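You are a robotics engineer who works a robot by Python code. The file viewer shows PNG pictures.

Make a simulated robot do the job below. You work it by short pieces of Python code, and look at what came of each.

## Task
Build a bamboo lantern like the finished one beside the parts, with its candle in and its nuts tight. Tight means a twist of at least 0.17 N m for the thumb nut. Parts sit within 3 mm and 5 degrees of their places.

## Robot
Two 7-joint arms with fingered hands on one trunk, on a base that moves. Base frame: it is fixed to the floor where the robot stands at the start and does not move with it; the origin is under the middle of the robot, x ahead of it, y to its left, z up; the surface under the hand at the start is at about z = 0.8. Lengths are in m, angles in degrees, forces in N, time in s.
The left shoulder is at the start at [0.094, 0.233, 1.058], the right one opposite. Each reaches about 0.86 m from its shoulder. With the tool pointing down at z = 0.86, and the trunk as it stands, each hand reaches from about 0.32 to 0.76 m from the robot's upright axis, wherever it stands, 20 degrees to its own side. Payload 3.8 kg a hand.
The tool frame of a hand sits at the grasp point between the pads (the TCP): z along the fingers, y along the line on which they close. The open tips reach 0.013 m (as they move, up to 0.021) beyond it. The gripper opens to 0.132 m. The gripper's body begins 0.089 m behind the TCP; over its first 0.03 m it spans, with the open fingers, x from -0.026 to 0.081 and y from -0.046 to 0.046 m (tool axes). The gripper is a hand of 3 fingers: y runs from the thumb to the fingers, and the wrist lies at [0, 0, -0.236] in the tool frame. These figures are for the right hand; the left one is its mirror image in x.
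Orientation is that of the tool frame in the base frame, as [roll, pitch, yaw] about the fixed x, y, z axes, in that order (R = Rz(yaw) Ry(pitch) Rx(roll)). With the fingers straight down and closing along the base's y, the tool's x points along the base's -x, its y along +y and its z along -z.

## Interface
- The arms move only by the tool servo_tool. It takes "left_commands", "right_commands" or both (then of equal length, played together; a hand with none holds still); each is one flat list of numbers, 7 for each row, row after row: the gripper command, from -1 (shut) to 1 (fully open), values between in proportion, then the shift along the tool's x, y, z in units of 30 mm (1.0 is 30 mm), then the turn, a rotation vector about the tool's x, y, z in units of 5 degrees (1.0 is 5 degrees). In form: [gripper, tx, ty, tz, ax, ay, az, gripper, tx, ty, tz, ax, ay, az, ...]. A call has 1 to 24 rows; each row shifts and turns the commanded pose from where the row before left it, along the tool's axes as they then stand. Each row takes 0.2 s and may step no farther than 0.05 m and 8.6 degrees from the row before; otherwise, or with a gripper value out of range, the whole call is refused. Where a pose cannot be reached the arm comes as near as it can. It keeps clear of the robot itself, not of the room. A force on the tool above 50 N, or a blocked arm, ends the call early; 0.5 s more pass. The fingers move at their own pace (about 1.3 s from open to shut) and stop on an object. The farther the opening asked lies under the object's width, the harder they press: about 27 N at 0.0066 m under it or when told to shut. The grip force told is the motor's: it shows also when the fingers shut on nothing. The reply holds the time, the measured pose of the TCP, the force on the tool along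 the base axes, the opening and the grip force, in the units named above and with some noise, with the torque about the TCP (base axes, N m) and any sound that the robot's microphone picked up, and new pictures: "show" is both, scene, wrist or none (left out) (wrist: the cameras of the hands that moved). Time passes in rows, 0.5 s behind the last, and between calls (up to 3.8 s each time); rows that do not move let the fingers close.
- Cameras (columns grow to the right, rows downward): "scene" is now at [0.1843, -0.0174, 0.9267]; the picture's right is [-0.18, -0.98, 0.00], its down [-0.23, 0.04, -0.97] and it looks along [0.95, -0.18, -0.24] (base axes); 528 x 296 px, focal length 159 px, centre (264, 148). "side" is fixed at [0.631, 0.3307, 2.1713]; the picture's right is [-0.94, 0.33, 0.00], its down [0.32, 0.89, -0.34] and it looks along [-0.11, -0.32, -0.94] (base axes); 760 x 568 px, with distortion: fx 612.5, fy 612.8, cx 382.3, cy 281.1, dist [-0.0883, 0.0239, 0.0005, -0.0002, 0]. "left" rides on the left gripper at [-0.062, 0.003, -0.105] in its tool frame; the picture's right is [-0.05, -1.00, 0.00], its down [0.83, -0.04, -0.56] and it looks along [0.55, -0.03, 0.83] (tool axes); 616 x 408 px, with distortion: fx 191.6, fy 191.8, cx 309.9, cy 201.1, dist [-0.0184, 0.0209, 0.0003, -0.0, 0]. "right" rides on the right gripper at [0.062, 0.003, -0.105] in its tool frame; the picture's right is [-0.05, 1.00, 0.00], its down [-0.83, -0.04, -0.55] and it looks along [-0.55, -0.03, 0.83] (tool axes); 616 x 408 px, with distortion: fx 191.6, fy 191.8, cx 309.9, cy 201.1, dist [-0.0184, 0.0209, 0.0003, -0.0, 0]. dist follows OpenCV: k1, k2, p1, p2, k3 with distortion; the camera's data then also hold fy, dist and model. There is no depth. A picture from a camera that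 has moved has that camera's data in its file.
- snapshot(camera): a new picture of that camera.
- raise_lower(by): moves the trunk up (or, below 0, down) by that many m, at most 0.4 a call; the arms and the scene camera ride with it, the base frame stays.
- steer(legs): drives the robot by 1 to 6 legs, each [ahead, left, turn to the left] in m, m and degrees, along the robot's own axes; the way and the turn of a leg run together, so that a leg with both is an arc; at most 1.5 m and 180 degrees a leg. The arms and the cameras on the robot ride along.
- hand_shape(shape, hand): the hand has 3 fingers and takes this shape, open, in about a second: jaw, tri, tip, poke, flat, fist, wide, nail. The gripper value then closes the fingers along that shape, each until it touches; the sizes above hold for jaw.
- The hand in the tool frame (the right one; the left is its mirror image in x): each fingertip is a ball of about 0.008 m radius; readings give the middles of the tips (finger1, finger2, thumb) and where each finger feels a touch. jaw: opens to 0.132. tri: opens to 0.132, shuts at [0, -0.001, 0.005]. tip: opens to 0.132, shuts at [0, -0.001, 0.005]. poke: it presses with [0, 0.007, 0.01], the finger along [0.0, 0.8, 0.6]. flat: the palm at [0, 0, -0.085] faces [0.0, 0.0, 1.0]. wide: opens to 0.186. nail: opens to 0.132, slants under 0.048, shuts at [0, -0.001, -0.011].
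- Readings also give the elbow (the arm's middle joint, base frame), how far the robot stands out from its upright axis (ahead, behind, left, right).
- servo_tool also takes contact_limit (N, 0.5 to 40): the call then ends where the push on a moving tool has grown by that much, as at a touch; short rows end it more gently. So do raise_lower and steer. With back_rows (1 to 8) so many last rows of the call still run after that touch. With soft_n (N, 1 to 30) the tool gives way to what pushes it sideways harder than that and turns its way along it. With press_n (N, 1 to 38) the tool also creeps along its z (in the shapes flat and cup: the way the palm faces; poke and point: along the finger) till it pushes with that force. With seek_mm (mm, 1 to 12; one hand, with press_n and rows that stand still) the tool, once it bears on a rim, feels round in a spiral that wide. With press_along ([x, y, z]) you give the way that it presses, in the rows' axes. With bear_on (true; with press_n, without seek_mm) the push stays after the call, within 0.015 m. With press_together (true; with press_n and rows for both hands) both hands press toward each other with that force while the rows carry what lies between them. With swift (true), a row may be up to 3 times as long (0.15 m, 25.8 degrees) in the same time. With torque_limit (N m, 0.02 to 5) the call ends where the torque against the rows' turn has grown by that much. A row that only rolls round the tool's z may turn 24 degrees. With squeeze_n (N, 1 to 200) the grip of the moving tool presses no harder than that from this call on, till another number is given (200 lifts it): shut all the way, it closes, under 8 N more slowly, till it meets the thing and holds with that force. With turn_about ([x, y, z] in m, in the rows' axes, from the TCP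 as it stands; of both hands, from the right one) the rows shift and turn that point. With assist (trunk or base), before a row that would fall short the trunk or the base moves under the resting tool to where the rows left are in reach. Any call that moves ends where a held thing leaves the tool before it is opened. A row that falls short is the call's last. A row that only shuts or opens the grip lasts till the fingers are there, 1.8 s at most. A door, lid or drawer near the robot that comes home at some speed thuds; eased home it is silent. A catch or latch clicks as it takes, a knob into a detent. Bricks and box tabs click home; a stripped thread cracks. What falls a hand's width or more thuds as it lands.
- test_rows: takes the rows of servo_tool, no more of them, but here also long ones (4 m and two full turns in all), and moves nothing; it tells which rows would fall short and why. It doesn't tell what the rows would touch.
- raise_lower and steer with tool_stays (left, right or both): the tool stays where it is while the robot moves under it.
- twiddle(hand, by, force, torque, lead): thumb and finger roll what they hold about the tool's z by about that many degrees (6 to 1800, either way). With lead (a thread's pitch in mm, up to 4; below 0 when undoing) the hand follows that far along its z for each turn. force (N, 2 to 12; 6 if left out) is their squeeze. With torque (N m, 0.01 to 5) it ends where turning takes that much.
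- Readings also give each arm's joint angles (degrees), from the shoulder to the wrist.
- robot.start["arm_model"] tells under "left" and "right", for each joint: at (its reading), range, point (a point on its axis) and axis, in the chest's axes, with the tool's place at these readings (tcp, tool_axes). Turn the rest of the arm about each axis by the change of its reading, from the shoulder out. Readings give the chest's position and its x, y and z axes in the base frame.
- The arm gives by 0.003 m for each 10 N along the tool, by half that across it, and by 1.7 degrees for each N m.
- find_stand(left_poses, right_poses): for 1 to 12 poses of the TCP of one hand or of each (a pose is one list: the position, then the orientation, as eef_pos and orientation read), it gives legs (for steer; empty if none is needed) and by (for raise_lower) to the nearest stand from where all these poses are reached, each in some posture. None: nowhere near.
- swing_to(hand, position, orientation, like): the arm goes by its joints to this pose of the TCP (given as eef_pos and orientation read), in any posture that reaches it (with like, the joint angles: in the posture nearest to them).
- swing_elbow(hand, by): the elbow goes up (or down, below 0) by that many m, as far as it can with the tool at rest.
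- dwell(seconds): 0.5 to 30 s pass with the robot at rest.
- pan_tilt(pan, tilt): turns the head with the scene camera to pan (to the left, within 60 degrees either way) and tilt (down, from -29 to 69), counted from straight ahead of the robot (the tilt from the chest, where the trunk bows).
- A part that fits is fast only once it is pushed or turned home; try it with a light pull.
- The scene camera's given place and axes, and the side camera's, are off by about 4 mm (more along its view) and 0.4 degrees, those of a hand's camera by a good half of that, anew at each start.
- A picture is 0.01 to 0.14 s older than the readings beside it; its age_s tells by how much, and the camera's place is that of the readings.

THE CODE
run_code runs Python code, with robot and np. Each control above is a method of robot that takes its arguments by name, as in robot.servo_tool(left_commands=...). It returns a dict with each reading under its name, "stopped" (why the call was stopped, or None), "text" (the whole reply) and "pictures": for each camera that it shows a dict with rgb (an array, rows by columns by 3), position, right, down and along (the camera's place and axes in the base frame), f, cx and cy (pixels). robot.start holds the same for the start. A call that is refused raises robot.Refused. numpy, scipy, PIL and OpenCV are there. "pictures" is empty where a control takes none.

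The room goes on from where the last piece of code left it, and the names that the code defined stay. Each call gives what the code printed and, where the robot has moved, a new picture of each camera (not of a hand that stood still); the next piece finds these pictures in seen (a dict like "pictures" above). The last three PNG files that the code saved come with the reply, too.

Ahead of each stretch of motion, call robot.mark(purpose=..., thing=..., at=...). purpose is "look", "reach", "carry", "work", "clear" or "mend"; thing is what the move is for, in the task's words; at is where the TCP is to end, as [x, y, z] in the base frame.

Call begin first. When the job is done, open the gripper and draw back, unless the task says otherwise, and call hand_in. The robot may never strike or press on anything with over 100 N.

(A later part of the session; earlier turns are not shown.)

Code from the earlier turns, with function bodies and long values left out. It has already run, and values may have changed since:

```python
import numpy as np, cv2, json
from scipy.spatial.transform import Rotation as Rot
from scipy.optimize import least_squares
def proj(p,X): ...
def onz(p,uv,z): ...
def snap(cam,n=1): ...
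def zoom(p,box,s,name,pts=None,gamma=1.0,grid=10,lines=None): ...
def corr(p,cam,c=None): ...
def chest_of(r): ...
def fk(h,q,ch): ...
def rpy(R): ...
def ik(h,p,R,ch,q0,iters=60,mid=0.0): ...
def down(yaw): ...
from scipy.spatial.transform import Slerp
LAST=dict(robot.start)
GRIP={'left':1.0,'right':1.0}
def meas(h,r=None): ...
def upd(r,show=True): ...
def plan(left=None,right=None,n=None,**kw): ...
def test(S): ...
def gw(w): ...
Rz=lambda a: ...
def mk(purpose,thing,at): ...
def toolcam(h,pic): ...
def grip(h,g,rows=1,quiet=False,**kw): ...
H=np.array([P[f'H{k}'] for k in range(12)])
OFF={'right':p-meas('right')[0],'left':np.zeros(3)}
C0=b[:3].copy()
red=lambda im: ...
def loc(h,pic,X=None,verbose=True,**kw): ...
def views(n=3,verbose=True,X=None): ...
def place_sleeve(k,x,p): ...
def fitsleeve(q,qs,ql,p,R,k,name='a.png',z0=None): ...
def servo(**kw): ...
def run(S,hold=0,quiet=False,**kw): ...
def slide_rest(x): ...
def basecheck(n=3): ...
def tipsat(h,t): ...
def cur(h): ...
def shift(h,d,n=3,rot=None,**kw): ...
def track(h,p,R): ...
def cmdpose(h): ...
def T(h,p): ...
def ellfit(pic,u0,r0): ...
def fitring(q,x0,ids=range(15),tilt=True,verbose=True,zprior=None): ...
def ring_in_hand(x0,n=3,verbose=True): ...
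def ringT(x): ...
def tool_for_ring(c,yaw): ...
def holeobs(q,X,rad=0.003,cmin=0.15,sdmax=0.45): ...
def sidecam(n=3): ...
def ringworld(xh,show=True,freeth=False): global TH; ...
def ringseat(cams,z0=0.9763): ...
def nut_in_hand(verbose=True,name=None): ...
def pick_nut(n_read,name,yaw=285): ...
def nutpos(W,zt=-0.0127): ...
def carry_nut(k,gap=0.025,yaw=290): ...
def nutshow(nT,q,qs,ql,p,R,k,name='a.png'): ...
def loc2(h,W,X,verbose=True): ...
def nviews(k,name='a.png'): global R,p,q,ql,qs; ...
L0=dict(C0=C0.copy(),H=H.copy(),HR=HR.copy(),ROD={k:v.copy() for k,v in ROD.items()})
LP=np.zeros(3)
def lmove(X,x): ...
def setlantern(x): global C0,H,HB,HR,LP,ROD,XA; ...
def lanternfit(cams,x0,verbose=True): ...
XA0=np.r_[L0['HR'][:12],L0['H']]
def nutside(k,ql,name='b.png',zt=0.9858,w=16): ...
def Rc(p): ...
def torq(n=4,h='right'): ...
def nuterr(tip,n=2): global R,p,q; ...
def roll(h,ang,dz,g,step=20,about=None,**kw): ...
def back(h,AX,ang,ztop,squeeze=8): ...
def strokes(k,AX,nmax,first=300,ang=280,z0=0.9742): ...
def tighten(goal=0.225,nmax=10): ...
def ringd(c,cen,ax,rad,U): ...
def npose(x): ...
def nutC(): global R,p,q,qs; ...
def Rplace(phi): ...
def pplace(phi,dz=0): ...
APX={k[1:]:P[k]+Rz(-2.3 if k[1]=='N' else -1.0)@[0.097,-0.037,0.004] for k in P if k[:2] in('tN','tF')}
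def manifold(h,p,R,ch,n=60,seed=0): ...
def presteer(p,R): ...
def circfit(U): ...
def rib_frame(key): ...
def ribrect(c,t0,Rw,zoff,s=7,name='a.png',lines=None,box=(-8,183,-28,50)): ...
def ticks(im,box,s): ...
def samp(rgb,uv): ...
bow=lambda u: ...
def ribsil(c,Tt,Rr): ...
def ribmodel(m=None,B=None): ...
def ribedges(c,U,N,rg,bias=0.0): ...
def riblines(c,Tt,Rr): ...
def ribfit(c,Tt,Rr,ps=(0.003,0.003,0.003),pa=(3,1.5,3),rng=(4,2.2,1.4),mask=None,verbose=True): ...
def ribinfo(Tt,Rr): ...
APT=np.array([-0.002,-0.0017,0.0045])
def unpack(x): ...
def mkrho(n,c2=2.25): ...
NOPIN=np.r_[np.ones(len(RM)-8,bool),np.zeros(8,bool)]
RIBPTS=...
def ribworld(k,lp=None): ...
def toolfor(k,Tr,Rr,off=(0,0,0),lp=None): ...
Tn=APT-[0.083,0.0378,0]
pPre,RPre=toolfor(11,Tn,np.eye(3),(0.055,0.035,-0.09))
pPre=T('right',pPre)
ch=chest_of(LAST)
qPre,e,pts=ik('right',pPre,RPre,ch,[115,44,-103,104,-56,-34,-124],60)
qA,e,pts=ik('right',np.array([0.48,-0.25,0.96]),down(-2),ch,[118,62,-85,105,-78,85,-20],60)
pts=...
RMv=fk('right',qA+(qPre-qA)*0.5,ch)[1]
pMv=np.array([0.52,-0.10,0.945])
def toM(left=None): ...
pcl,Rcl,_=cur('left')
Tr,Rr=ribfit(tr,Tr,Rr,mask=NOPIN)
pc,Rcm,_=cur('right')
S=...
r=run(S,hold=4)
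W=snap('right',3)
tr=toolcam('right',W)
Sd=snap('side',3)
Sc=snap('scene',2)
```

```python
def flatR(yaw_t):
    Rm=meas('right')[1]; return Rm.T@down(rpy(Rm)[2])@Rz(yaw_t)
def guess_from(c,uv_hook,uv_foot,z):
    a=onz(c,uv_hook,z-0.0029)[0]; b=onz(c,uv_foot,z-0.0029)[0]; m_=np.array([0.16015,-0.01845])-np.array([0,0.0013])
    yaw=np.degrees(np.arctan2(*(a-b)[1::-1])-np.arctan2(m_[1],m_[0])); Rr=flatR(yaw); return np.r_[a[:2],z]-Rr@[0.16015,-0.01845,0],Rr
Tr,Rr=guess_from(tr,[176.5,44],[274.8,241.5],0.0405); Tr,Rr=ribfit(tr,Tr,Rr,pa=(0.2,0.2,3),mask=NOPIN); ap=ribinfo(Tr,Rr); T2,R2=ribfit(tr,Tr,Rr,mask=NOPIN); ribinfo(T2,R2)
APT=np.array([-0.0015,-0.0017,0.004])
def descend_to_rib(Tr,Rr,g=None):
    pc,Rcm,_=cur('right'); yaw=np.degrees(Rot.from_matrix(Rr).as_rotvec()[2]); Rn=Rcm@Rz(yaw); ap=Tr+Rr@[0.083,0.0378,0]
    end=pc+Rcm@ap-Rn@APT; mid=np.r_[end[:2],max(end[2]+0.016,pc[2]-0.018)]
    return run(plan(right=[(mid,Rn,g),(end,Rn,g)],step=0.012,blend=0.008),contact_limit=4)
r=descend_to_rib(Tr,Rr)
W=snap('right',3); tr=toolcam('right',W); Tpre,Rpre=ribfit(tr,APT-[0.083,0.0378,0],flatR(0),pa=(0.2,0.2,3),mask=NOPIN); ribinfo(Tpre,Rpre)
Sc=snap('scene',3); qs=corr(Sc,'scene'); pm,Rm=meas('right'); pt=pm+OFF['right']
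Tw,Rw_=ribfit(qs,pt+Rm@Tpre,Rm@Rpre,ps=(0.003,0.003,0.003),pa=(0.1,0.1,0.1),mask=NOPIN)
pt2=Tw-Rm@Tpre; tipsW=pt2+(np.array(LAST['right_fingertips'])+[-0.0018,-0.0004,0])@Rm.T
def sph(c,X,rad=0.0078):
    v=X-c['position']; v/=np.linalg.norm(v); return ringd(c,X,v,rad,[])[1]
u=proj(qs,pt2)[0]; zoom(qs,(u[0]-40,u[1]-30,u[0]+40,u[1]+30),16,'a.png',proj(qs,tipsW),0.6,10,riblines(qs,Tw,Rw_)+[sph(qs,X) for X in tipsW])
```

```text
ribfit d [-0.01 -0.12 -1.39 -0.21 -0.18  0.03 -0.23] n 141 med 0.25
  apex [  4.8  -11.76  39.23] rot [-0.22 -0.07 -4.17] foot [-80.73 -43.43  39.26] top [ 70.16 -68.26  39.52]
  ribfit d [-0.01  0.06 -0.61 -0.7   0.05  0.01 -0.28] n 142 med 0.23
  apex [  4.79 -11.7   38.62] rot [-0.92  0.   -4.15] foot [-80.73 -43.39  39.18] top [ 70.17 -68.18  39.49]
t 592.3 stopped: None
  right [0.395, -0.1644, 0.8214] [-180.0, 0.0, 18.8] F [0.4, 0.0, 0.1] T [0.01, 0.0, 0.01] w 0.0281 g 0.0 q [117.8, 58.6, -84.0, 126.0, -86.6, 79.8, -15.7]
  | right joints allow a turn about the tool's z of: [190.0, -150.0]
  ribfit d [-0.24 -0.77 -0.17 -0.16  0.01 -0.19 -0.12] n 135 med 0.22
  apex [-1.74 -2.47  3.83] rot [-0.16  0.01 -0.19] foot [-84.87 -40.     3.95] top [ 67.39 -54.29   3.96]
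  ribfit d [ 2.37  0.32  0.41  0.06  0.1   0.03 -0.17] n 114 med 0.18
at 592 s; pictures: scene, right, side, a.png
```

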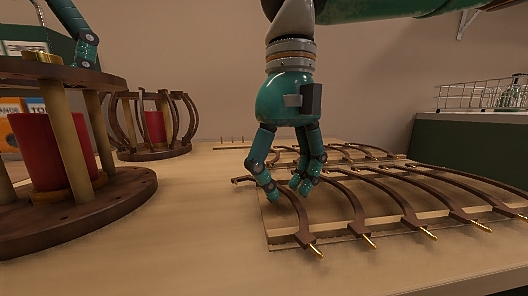

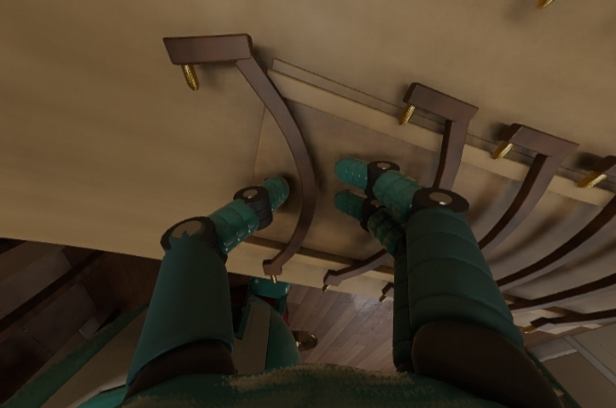

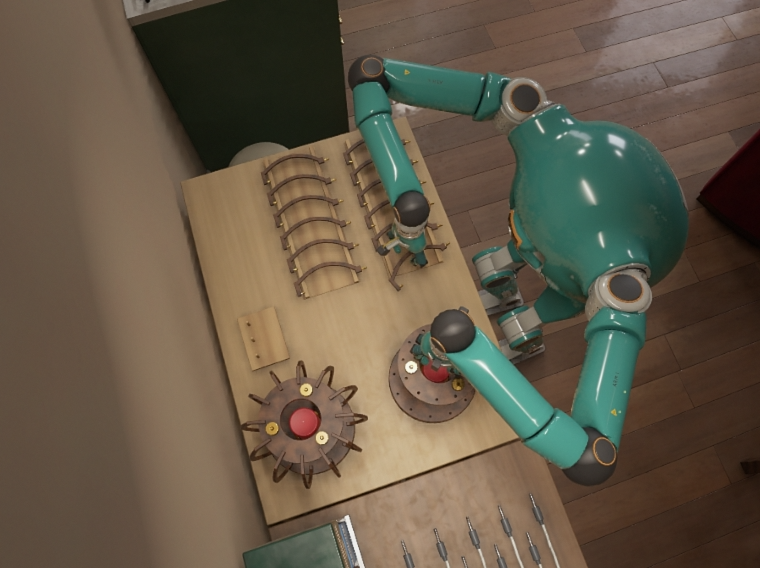

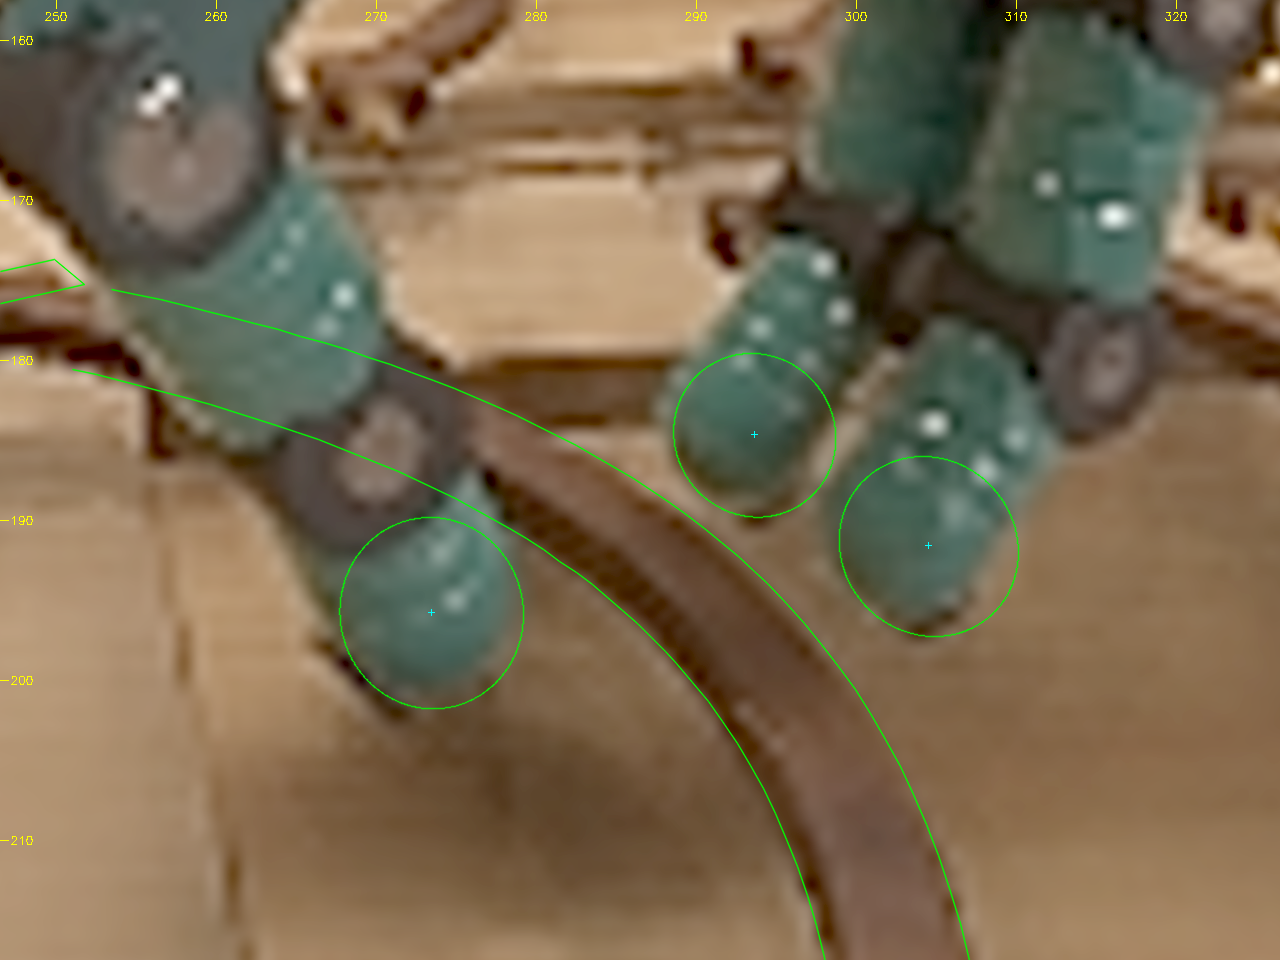

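```python
APT=np.array([-0.0015,-0.0019,0.003]); GR=gw(0.0046)
r=shift('right',[0,0,-0.001],1,quiet=True)
W=snap('right',2); tr=toolcam('right',W); Tpre,Rpre=ribfit(tr,Tpre,Rpre,pa=(0.2,0.2,3),mask=NOPIN,verbose=False); ribinfo(Tpre,Rpre)
r=grip('right',GR,1)
def inhand(T0,R0,n=2,name=None,**kw):
    global W,tr
    W=snap('right',n); tr=toolcam('right',W); T1,R1=ribfit(tr,T0,R0,mask=NOPIN,verbose=False,**kw); print('  fit n %d med %.2f'%ribfit.info,end=''); ribinfo(T1,R1)
    if name: zoom(W,(150,0,390,300),3.4,name,None,0.8,20,riblines(tr,T1,R1))
    return T1,R1
Tr,Rr=inhand(Tpre,Rpre)
for i in range(2):
    r=upd(robot.dwell(seconds=1.5),False); print(r['right_gripper_width'],r['right_finger_force'],r['right_fingertips'],r.get('right_touch')); Tr,Rr=inhand(Tr,Rr,name='b.png')
```

```text
apex [-1.69 -2.4   3.93] rot [-0.22 -0.03 -0.18] foot [-84.82 -39.94   4.04] top [ 67.44 -54.22   4.17]
t 594.3 stopped: None
  right [0.395, -0.1645, 0.8212] [-180.0, -0.1, 18.8] F [-0.6, -0.2, 4.9] T [0.04, -0.03, -0.01] w 0.0047 g 6.5 q [117.9, 58.6, -83.9, 126.0, -86.6, 79.7, -15.7]
  | left_mean force: [0.15, 0.62, 1.02]
  | right_mean force: [-0.05, -0.01, 0.7]
  | right joints allow a turn about the tool's z of: [190.0, -150.0]
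  tips [[0.0122, 0.0042, 0.0028], [-0.0121, 0.0045, 0.0024], [0.0003, -0.0037, 0.0]]
  fit n 37 med 0.16  apex [-6.69 -2.62  2.11] rot [-2.19  1.69  1.61] foot [-88.53 -42.66   6.03] top [ 64.03 -52.25   1.98]
0.0045 0.1 [[0.0128, 0.0101, 0.0052], [-0.0116, 0.0105, 0.0053], [0.0001, -0.0104, 0.0032]] None
  fit n 38 med 0.25  apex [-7.37 -1.47 -1.55] rot [-3.93  4.11  2.21] foot [-88.54 -42.15   7.05] top [ 63.82 -50.41  -3.14]
0.0045 0.1 [[0.0128, 0.0101, 0.0052], [-0.0116, 0.0105, 0.0053], [0.0001, -0.0104, 0.0032]] None
  fit n 43 med 0.21  apex [-6.91 -1.56 -3.36] rot [-7.26  5.61  2.  ] foot [-87.91 -41.41   9.62] top [ 64.13 -50.73  -3.84]
at 597 s; pictures: scene, right, side, b.png
```

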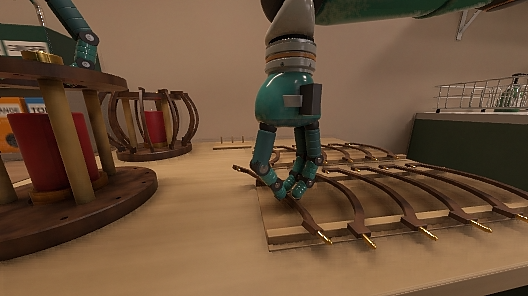

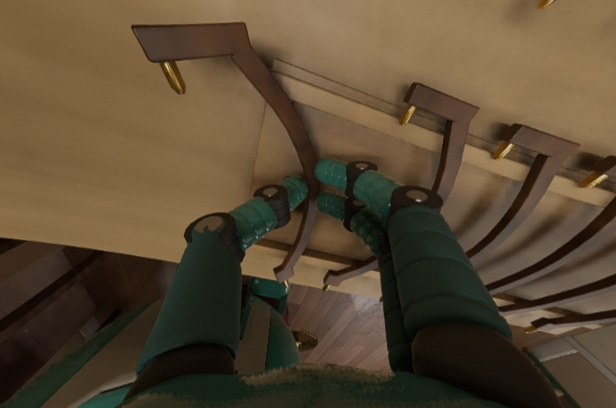

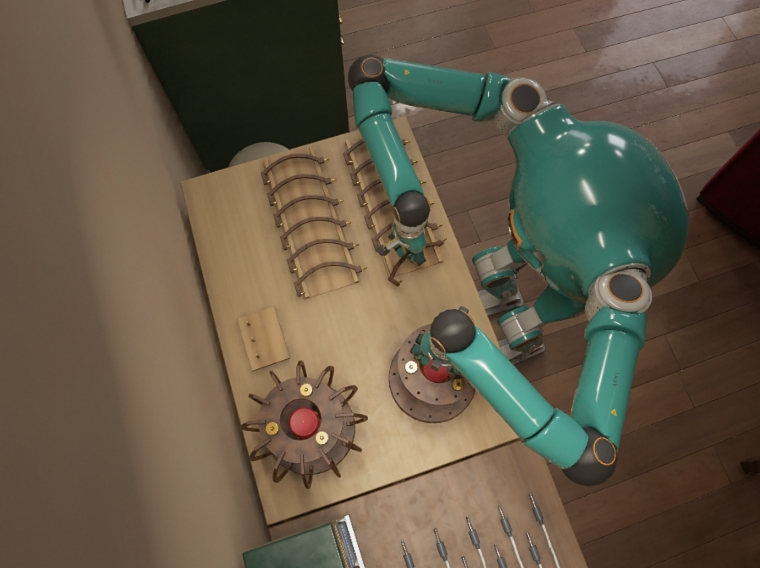

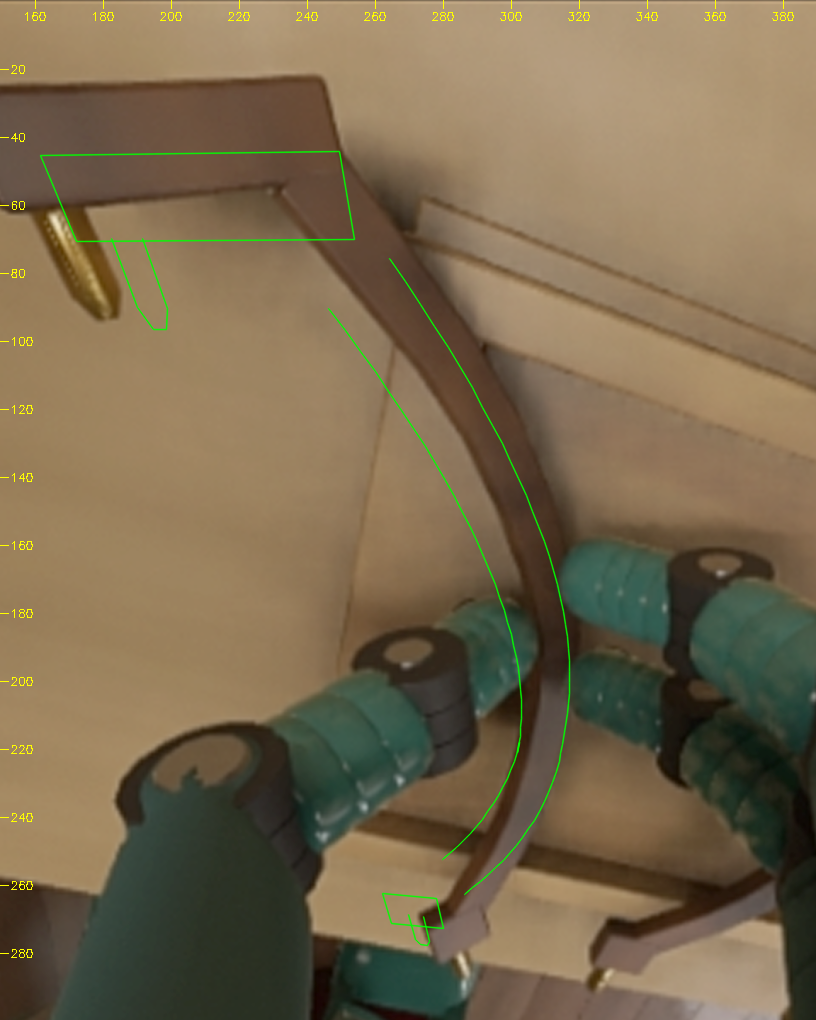

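```python
Sc=snap('scene',3); qs=corr(Sc,'scene'); W=snap('right',3); tr=toolcam('right',W)
zoom(qs,(220,150,360,255),10,'a.png',None,0.7,10)
obs=[([160.15,-18.45,-2.9],[131.5,26.5]),([160.15,16.96,-2.9],[244.5,22.5]),([141.8,-13.8,0],[181.5,93.5]),([0,8.38,-2.9],[293.8,275.0]),([0,-5.8,-2.9],[279.5,283.0]),([83,37.8,-2.9],[314.5,187])]
def f(x):
    Rr=Rot.from_rotvec(x[3:]).as_matrix(); return (proj(tr,x[:3]+np.array([o[0] for o in obs])*1e-3@Rr.T)-[o[1] for o in obs]).ravel()
s=least_squares(f,np.r_[Tpre,0.4,0,0],x_scale=[1e-3]*3+[0.01]*3); print(s.fun.round(1))
Tr,Rr=inhand(s.x[:3],Rot.from_rotvec(s.x[3:]).as_matrix(),name='b.png')
zoom(W,(120,0,400,300),3.4,'b.png',None,0.8,20,riblines(tr,Tr,Rr))
pm,Rm=meas('right'); print((pm+OFF['right']+(Tr+np.r_[RIBPTS,[[0.02,0.01,0.003],[0.14,0.02,0.003]]]@Rr.T)@Rm.T).round(4))
```

```text
[-0.6  1.4  0.6 -0.4 -0.1 -0.3 -0.3  1.2 -1.9 -0.2  1.8 -2.3]
  fit n 115 med 0.22  apex [ 2.16  0.16 10.  ] rot [27.42  2.73 -4.16] foot [-83.59 -28.44  -2.11] top [ 67.03 -49.57 -18.  ]
[[ 0.289  -0.1728  0.8224]
 [ 0.3064 -0.1738  0.8195]
 [ 0.3011 -0.162   0.8262]
 [ 0.3497 -0.173   0.814 ]
 [ 0.3952 -0.1698  0.8094]
 [ 0.4297 -0.1442  0.8175]
 [ 0.4573 -0.1205  0.8257]
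 [ 0.4445 -0.0917  0.8419]
 [ 0.4296 -0.1022  0.8387]
 [ 0.325  -0.1662  0.8174]
 [ 0.4396 -0.1291  0.8204]]
at 597 s; pictures: a.png, b.png
```

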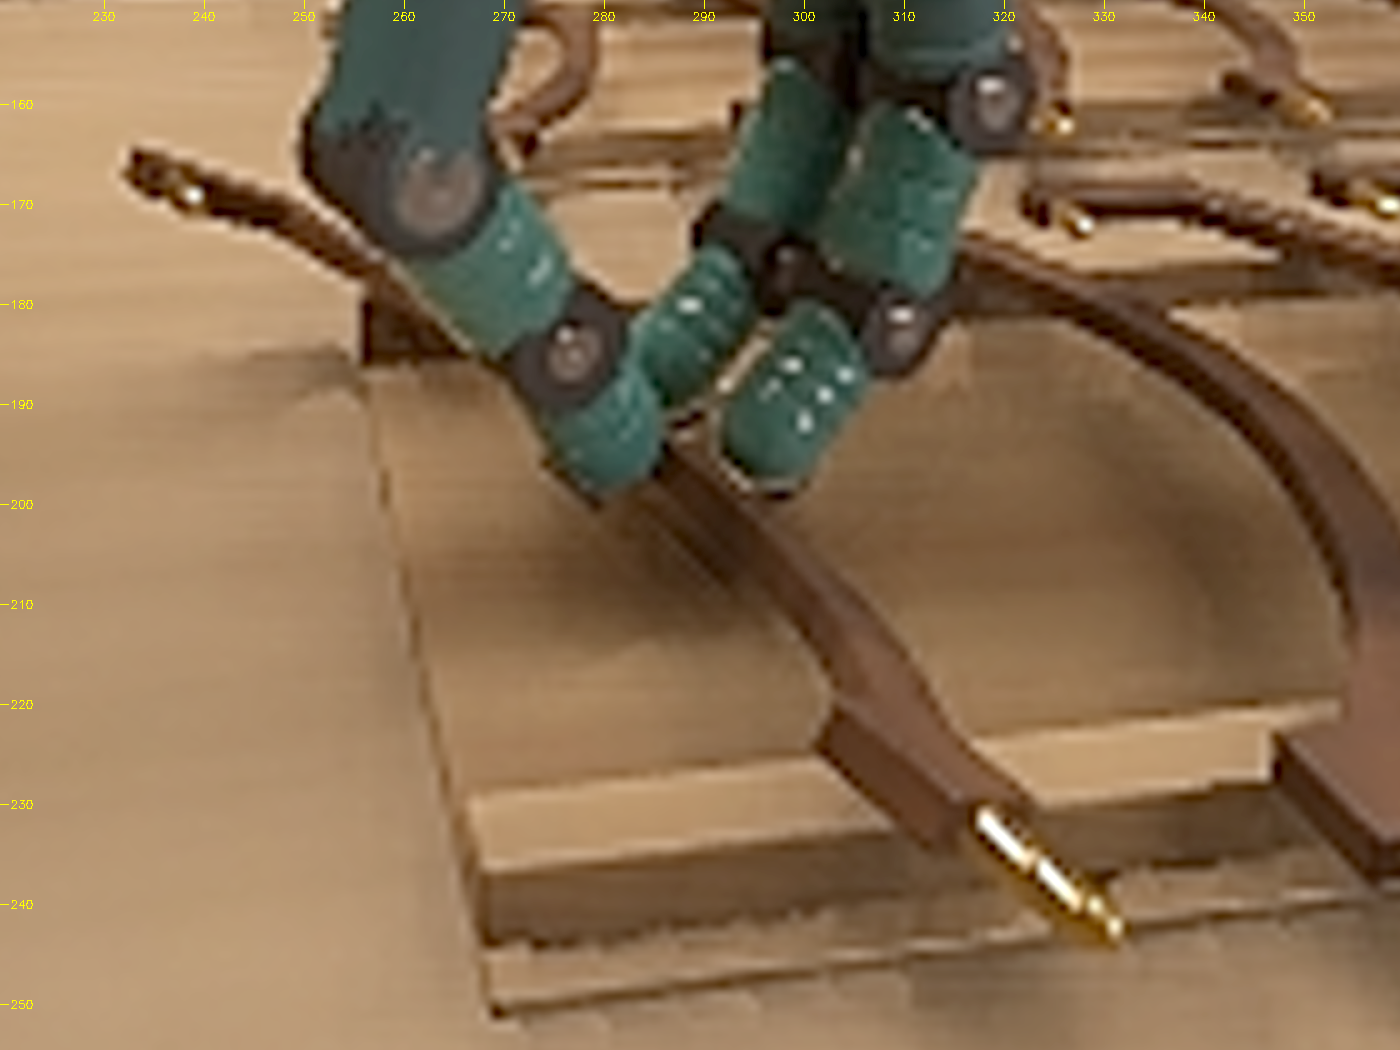

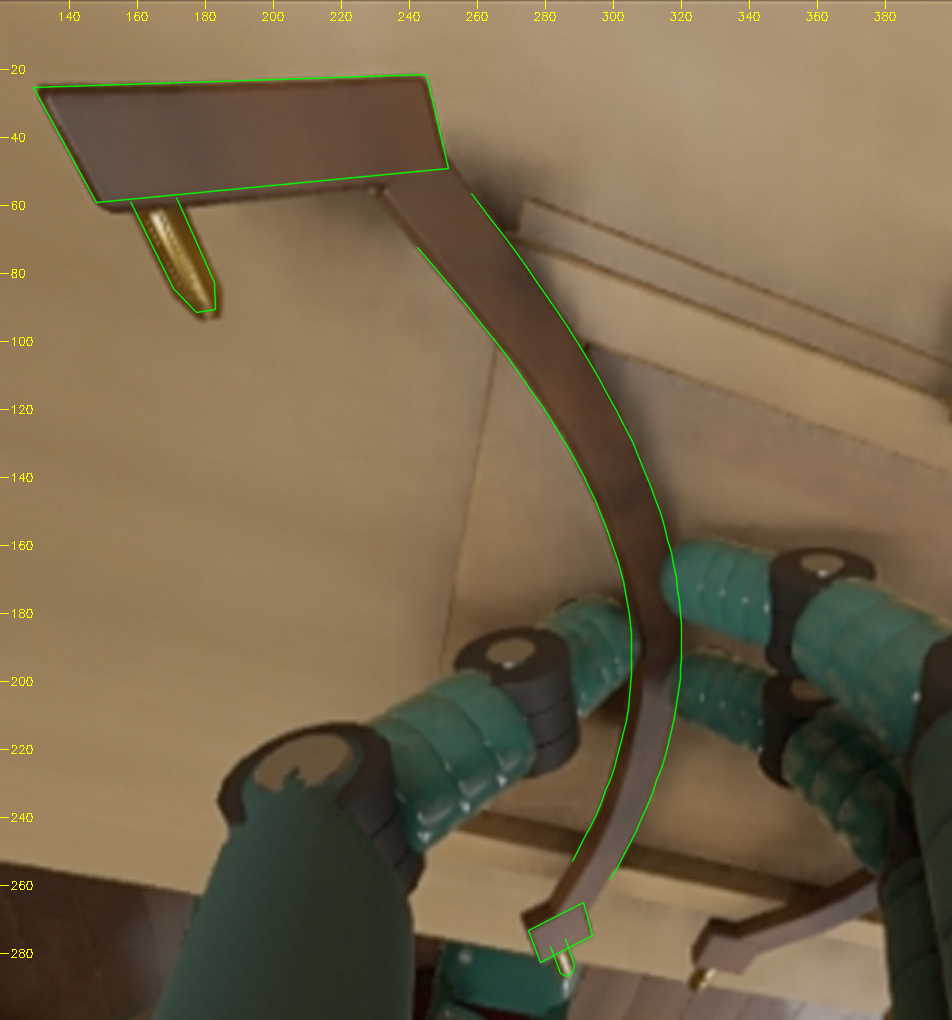

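```python
r=grip('right',gw(0.020),1)
r=upd(robot.dwell(seconds=0.5),False); print(r['right_gripper_width'],r['right_fingertips'])
W=snap('right',3); tr=toolcam('right',W); Sc=snap('scene',2); zoom(Sc,(220,150,360,255),8,'a.png',None,0.7,10)
Tr,Rr=ribfit(tr,Tpre,Rpre,pa=(0.3,0.3,3),rng=(7,4,2.2,1.4),mask=NOPIN); ribinfo(Tr,Rr)
zoom(W,(120,0,400,300),3.4,'b.png',None,0.8,20,riblines(tr,Tr,Rr))
```

```text
t 598.1 stopped: None
  right [0.395, -0.1645, 0.821] [-180.0, 0.0, 18.8] F [-0.3, -0.9, 0.4] T [-0.02, 0.0, 0.02] w 0.0202 g 0.1 q [117.8, 58.6, -84.0, 126.0, -86.7, 79.7, -15.7]
  | left_mean force: [-0.07, 0.33, 0.78]
  | right_mean force: [0.14, 0.1, -0.2]
  | right joints allow a turn about the tool's z of: [190.0, -150.0]
  tips [[0.0123, 0.0181, 0.0052], [-0.0117, 0.0188, 0.0053], [-0.0012, -0.0186, 0.0037]]
0.0202 [[0.0123, 0.0181, 0.0052], [-0.0117, 0.0188, 0.0053], [-0.0012, -0.0186, 0.0037]]
  ribfit d [ 3.82  2.06 -0.81 -0.24 -0.03 -4.12 -0.31] n 134 med 0.22
  apex [ 2.13 -0.36  3.11] rot [-0.46 -0.07 -4.3 ] foot [-83.47 -31.83   3.29] top [ 67.36 -57.01   3.63]
at 599 s; pictures: scene, right, side, a.png, b.png
```

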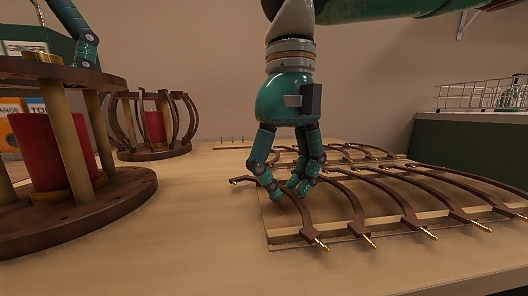

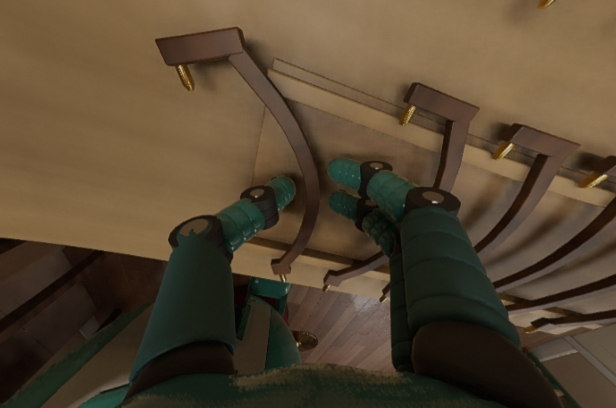

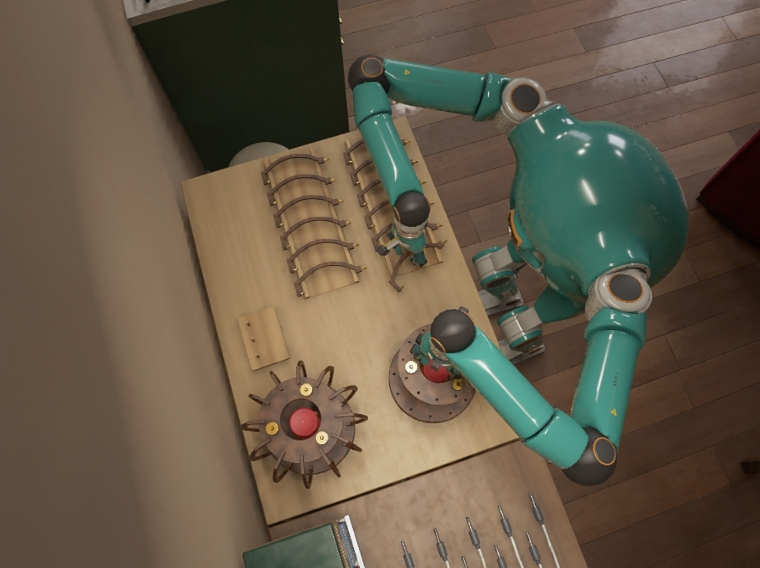

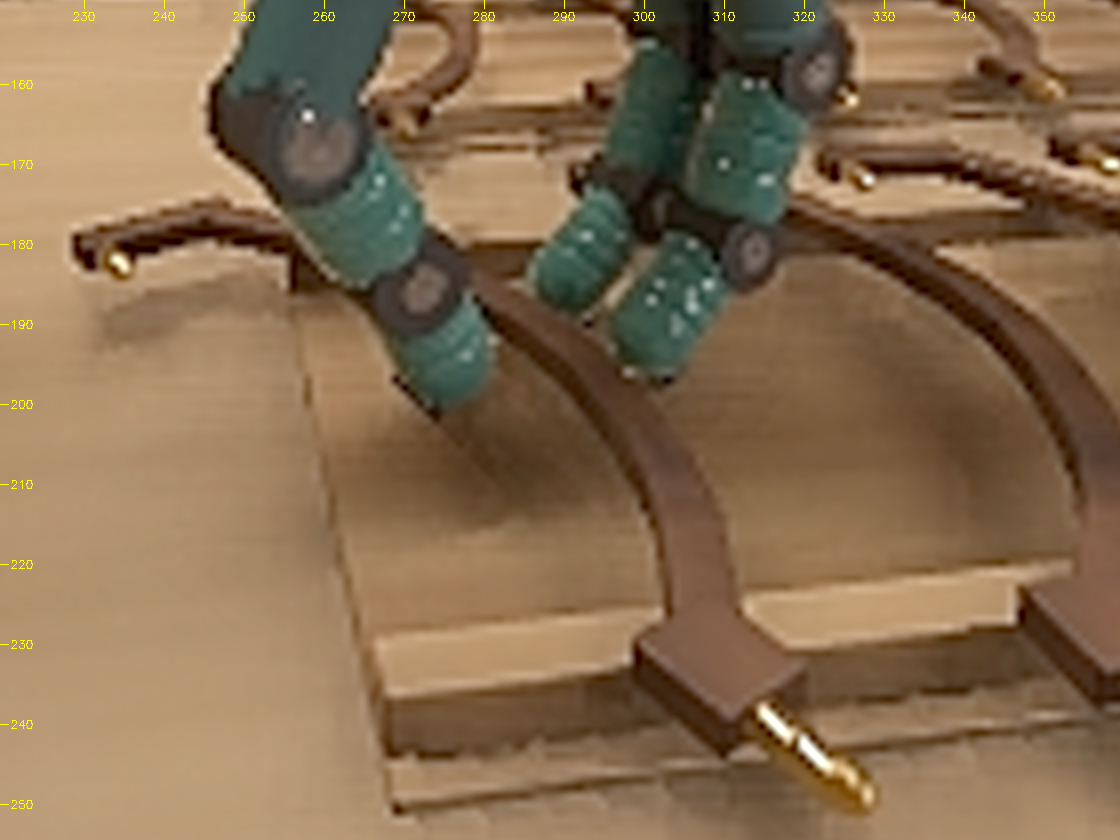

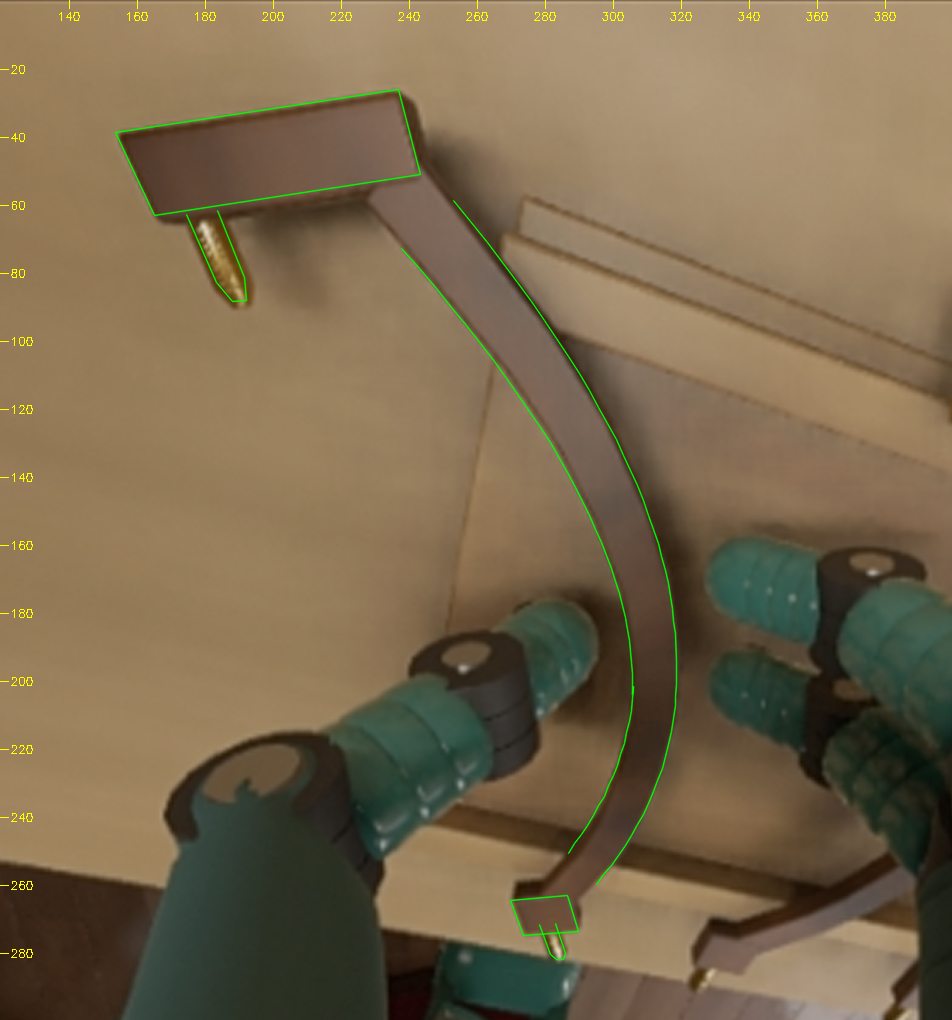

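```python
pc,Rcm,_=cur('right'); Rn=Rcm@Rz(-4.3); ap=Tr+Rr@[0.083,0.0378,0]; end=pc+Rcm@ap-Rn@APT
r=run({'right':[(0.5*(pc+end),Rcm@Rz(-2.15),GRIP['right']),(end,Rn,GRIP['right'])]},quiet=True)
W=snap('right',2); tr=toolcam('right',W); Tpre,Rpre=ribfit(tr,APT-[0.083,0.0378,0],flatR(0),pa=(0.2,0.2,3),mask=NOPIN,verbose=False); ap=ribinfo(Tpre,Rpre)
assert 0.0018<ap[2]<0.0042
r=grip('right',-1,1,squeeze_n=5)
Tr,Rr=inhand(Tpre,Rpre)
for i in range(2):
    r=upd(robot.dwell(seconds=1.0),False); print(r['right_gripper_width'],r['right_finger_force'],r['right_fingertips'],r.get('right_touch')); Tr,Rr=inhand(Tr,Rr,name='b.png')
```

```text
apex [-1.9  -1.58  3.43] rot [-0.17 -0.03  0.08] foot [-84.85 -39.51   3.51] top [ 67.47 -53.08   3.62]
t 600.7 stopped: None
  right [0.3998, -0.163, 0.8225] [180.0, 0.0, 23.2] F [-0.8, 0.2, 5.0] T [0.06, -0.02, 0.0] w 0.0001 g 5.2 q [117.7, 58.5, -83.6, 125.2, -86.5, 80.0, -20.8]
  | left_mean force: [0.22, 0.58, 0.9]
  | right_mean force: [-0.25, 0.09, 0.85]
  | right joints allow a turn about the tool's z of: [190.0, -150.0]
  tips [[0.0113, 0.0044, 0.0046], [-0.0125, 0.0047, 0.0039], [-0.0005, -0.0045, 0.0029]]
  fit n 68 med 0.27  apex [0.31 0.23 5.29] rot [-1.95 -0.3  -0.52] foot [-83.03 -36.8    6.12] top [ 69.13 -51.97   7.43]
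0.0001 3.0 [[0.0119, 0.0024, 0.0045], [-0.0126, 0.0035, 0.0041], [-0.0003, -0.0026, 0.0022]] None
  fit n 55 med 0.35  apex [0.46 0.82 0.41] rot [-13.85  -0.14   0.71] foot [-82.08 -36.92   9.39] top [ 70.37 -48.41  12.82]
0.0001 4.1 [[0.0123, 0.002, 0.0038], [-0.0117, 0.0015, 0.0037], [0.0, -0.0017, 0.0029]] None
  fit n 13 med 0.10  apex [1.3  0.41 0.26] rot [-12.45  -0.66   1.06] foot [-81.03 -38.13   7.63] top [ 71.47 -48.61  12.04]
at 603 s; pictures: scene, right, side, b.png
```

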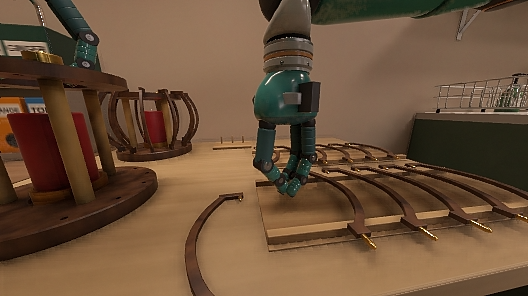

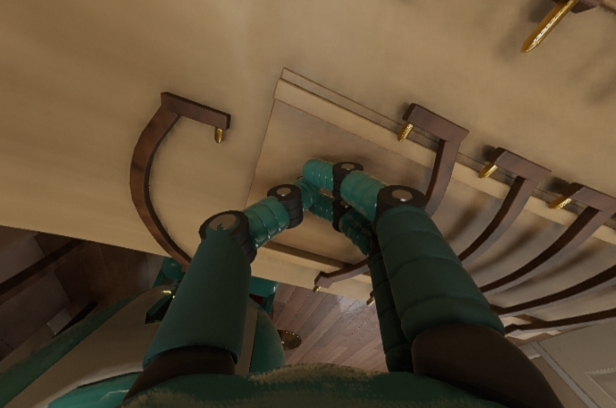

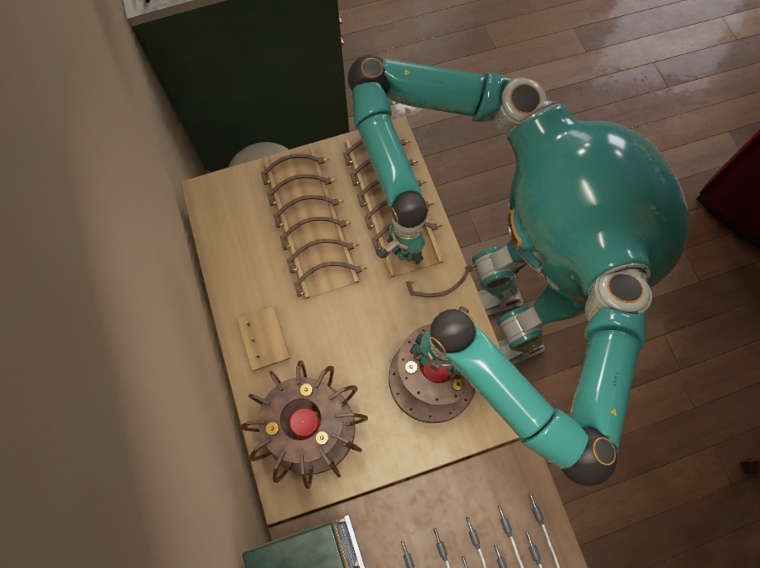

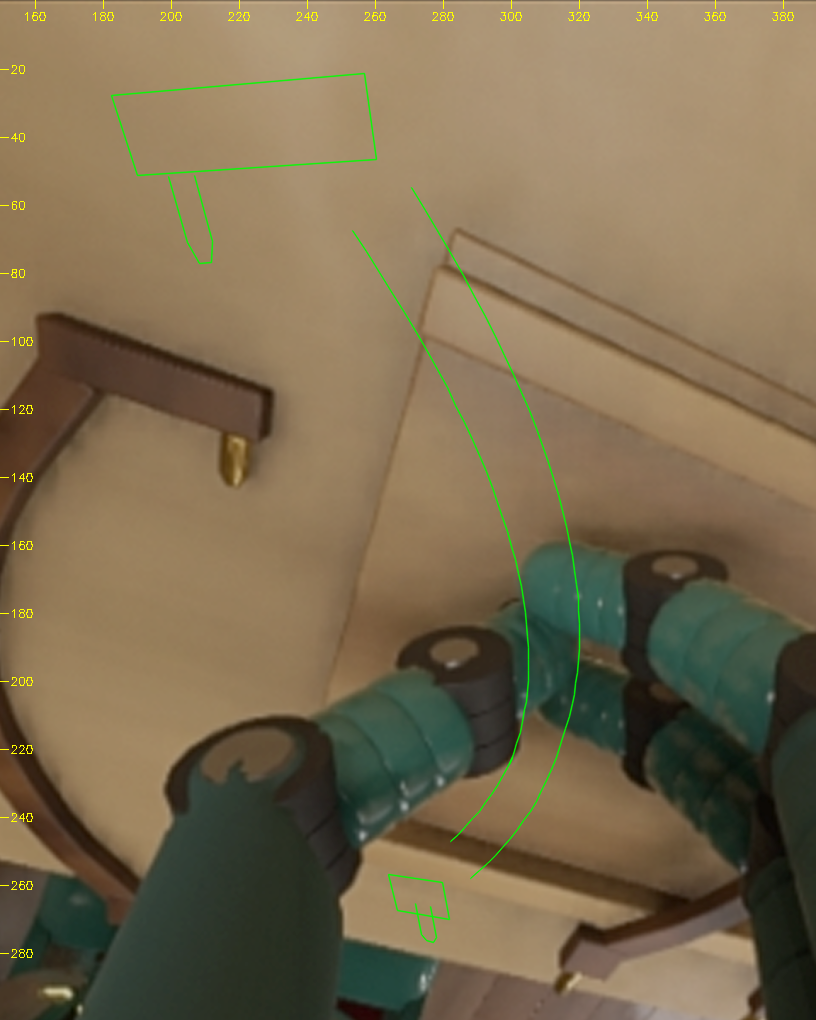

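```python
Sd=snap('side',3); zoom(Sd,(390,240,490,320),9,'a.png',None,0.8,20); lanternfit([(corr(Sd,'side'),XA0)],LP)
mk('reach','second rib',T('right',APX['N1']))
pc,Rcm,_=cur('right'); G0=gw(0.0215)
S=plan(right=[(pc+[0,0,0.022],Rcm,-1),(T('right',APX['N1']+[0,0.03,0.040]),down(8),G0),(T('right',APX['N1']+[0,0,0.022]),down(-2.3),G0)],step=0.02,blend=0.012)
r=run(S,hold=2); print(r['right_fingertips'])
W=snap('right',3); tr=toolcam('right',W); Tr,Rr=ribfit(tr,np.array([-0.0835,-0.0393,0.0265]),flatR(0),pa=(0.2,0.2,3),rng=(6,4,2.2,1.4),mask=NOPIN); ribinfo(Tr,Rr)
zoom(W,(150,0,390,300),3.4,'b.png',None,0.8,20,riblines(tr,Tr,Rr))
```

```text
lantern [-22.08  17.32 -11.59] [13] med res 0.13
t 608.2 stopped: None
  right [0.3847, -0.2484, 0.8476] [-179.8, 0.0, -2.1] F [0.0, -1.2, 0.5] T [0.0, -0.02, -0.03] w 0.021 g 0.1 q [116.0, 76.9, -79.7, 134.4, -82.5, 81.7, -4.6]
  | left_mean force: [0.06, 0.07, 1.18]
  | right_mean force: [-0.19, 0.01, -0.34]
  | right joints allow a turn about the tool's z of: [170.0, -160.0]
[[0.0126, 0.019, 0.0043], [-0.0121, 0.0184, 0.0046], [0.0001, -0.0201, 0.004]]
  ribfit d [ 0.57  0.66  3.14 -0.14 -0.11 -0.09 -0.13] n 140 med 0.19
  apex [ 0.07 -0.83 29.5 ] rot [-0.34 -0.11 -0.09] foot [-82.99 -38.5   29.56] top [ 69.29 -52.54  29.95]
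at 608 s; pictures: scene, right, side, a.png, b.png
```

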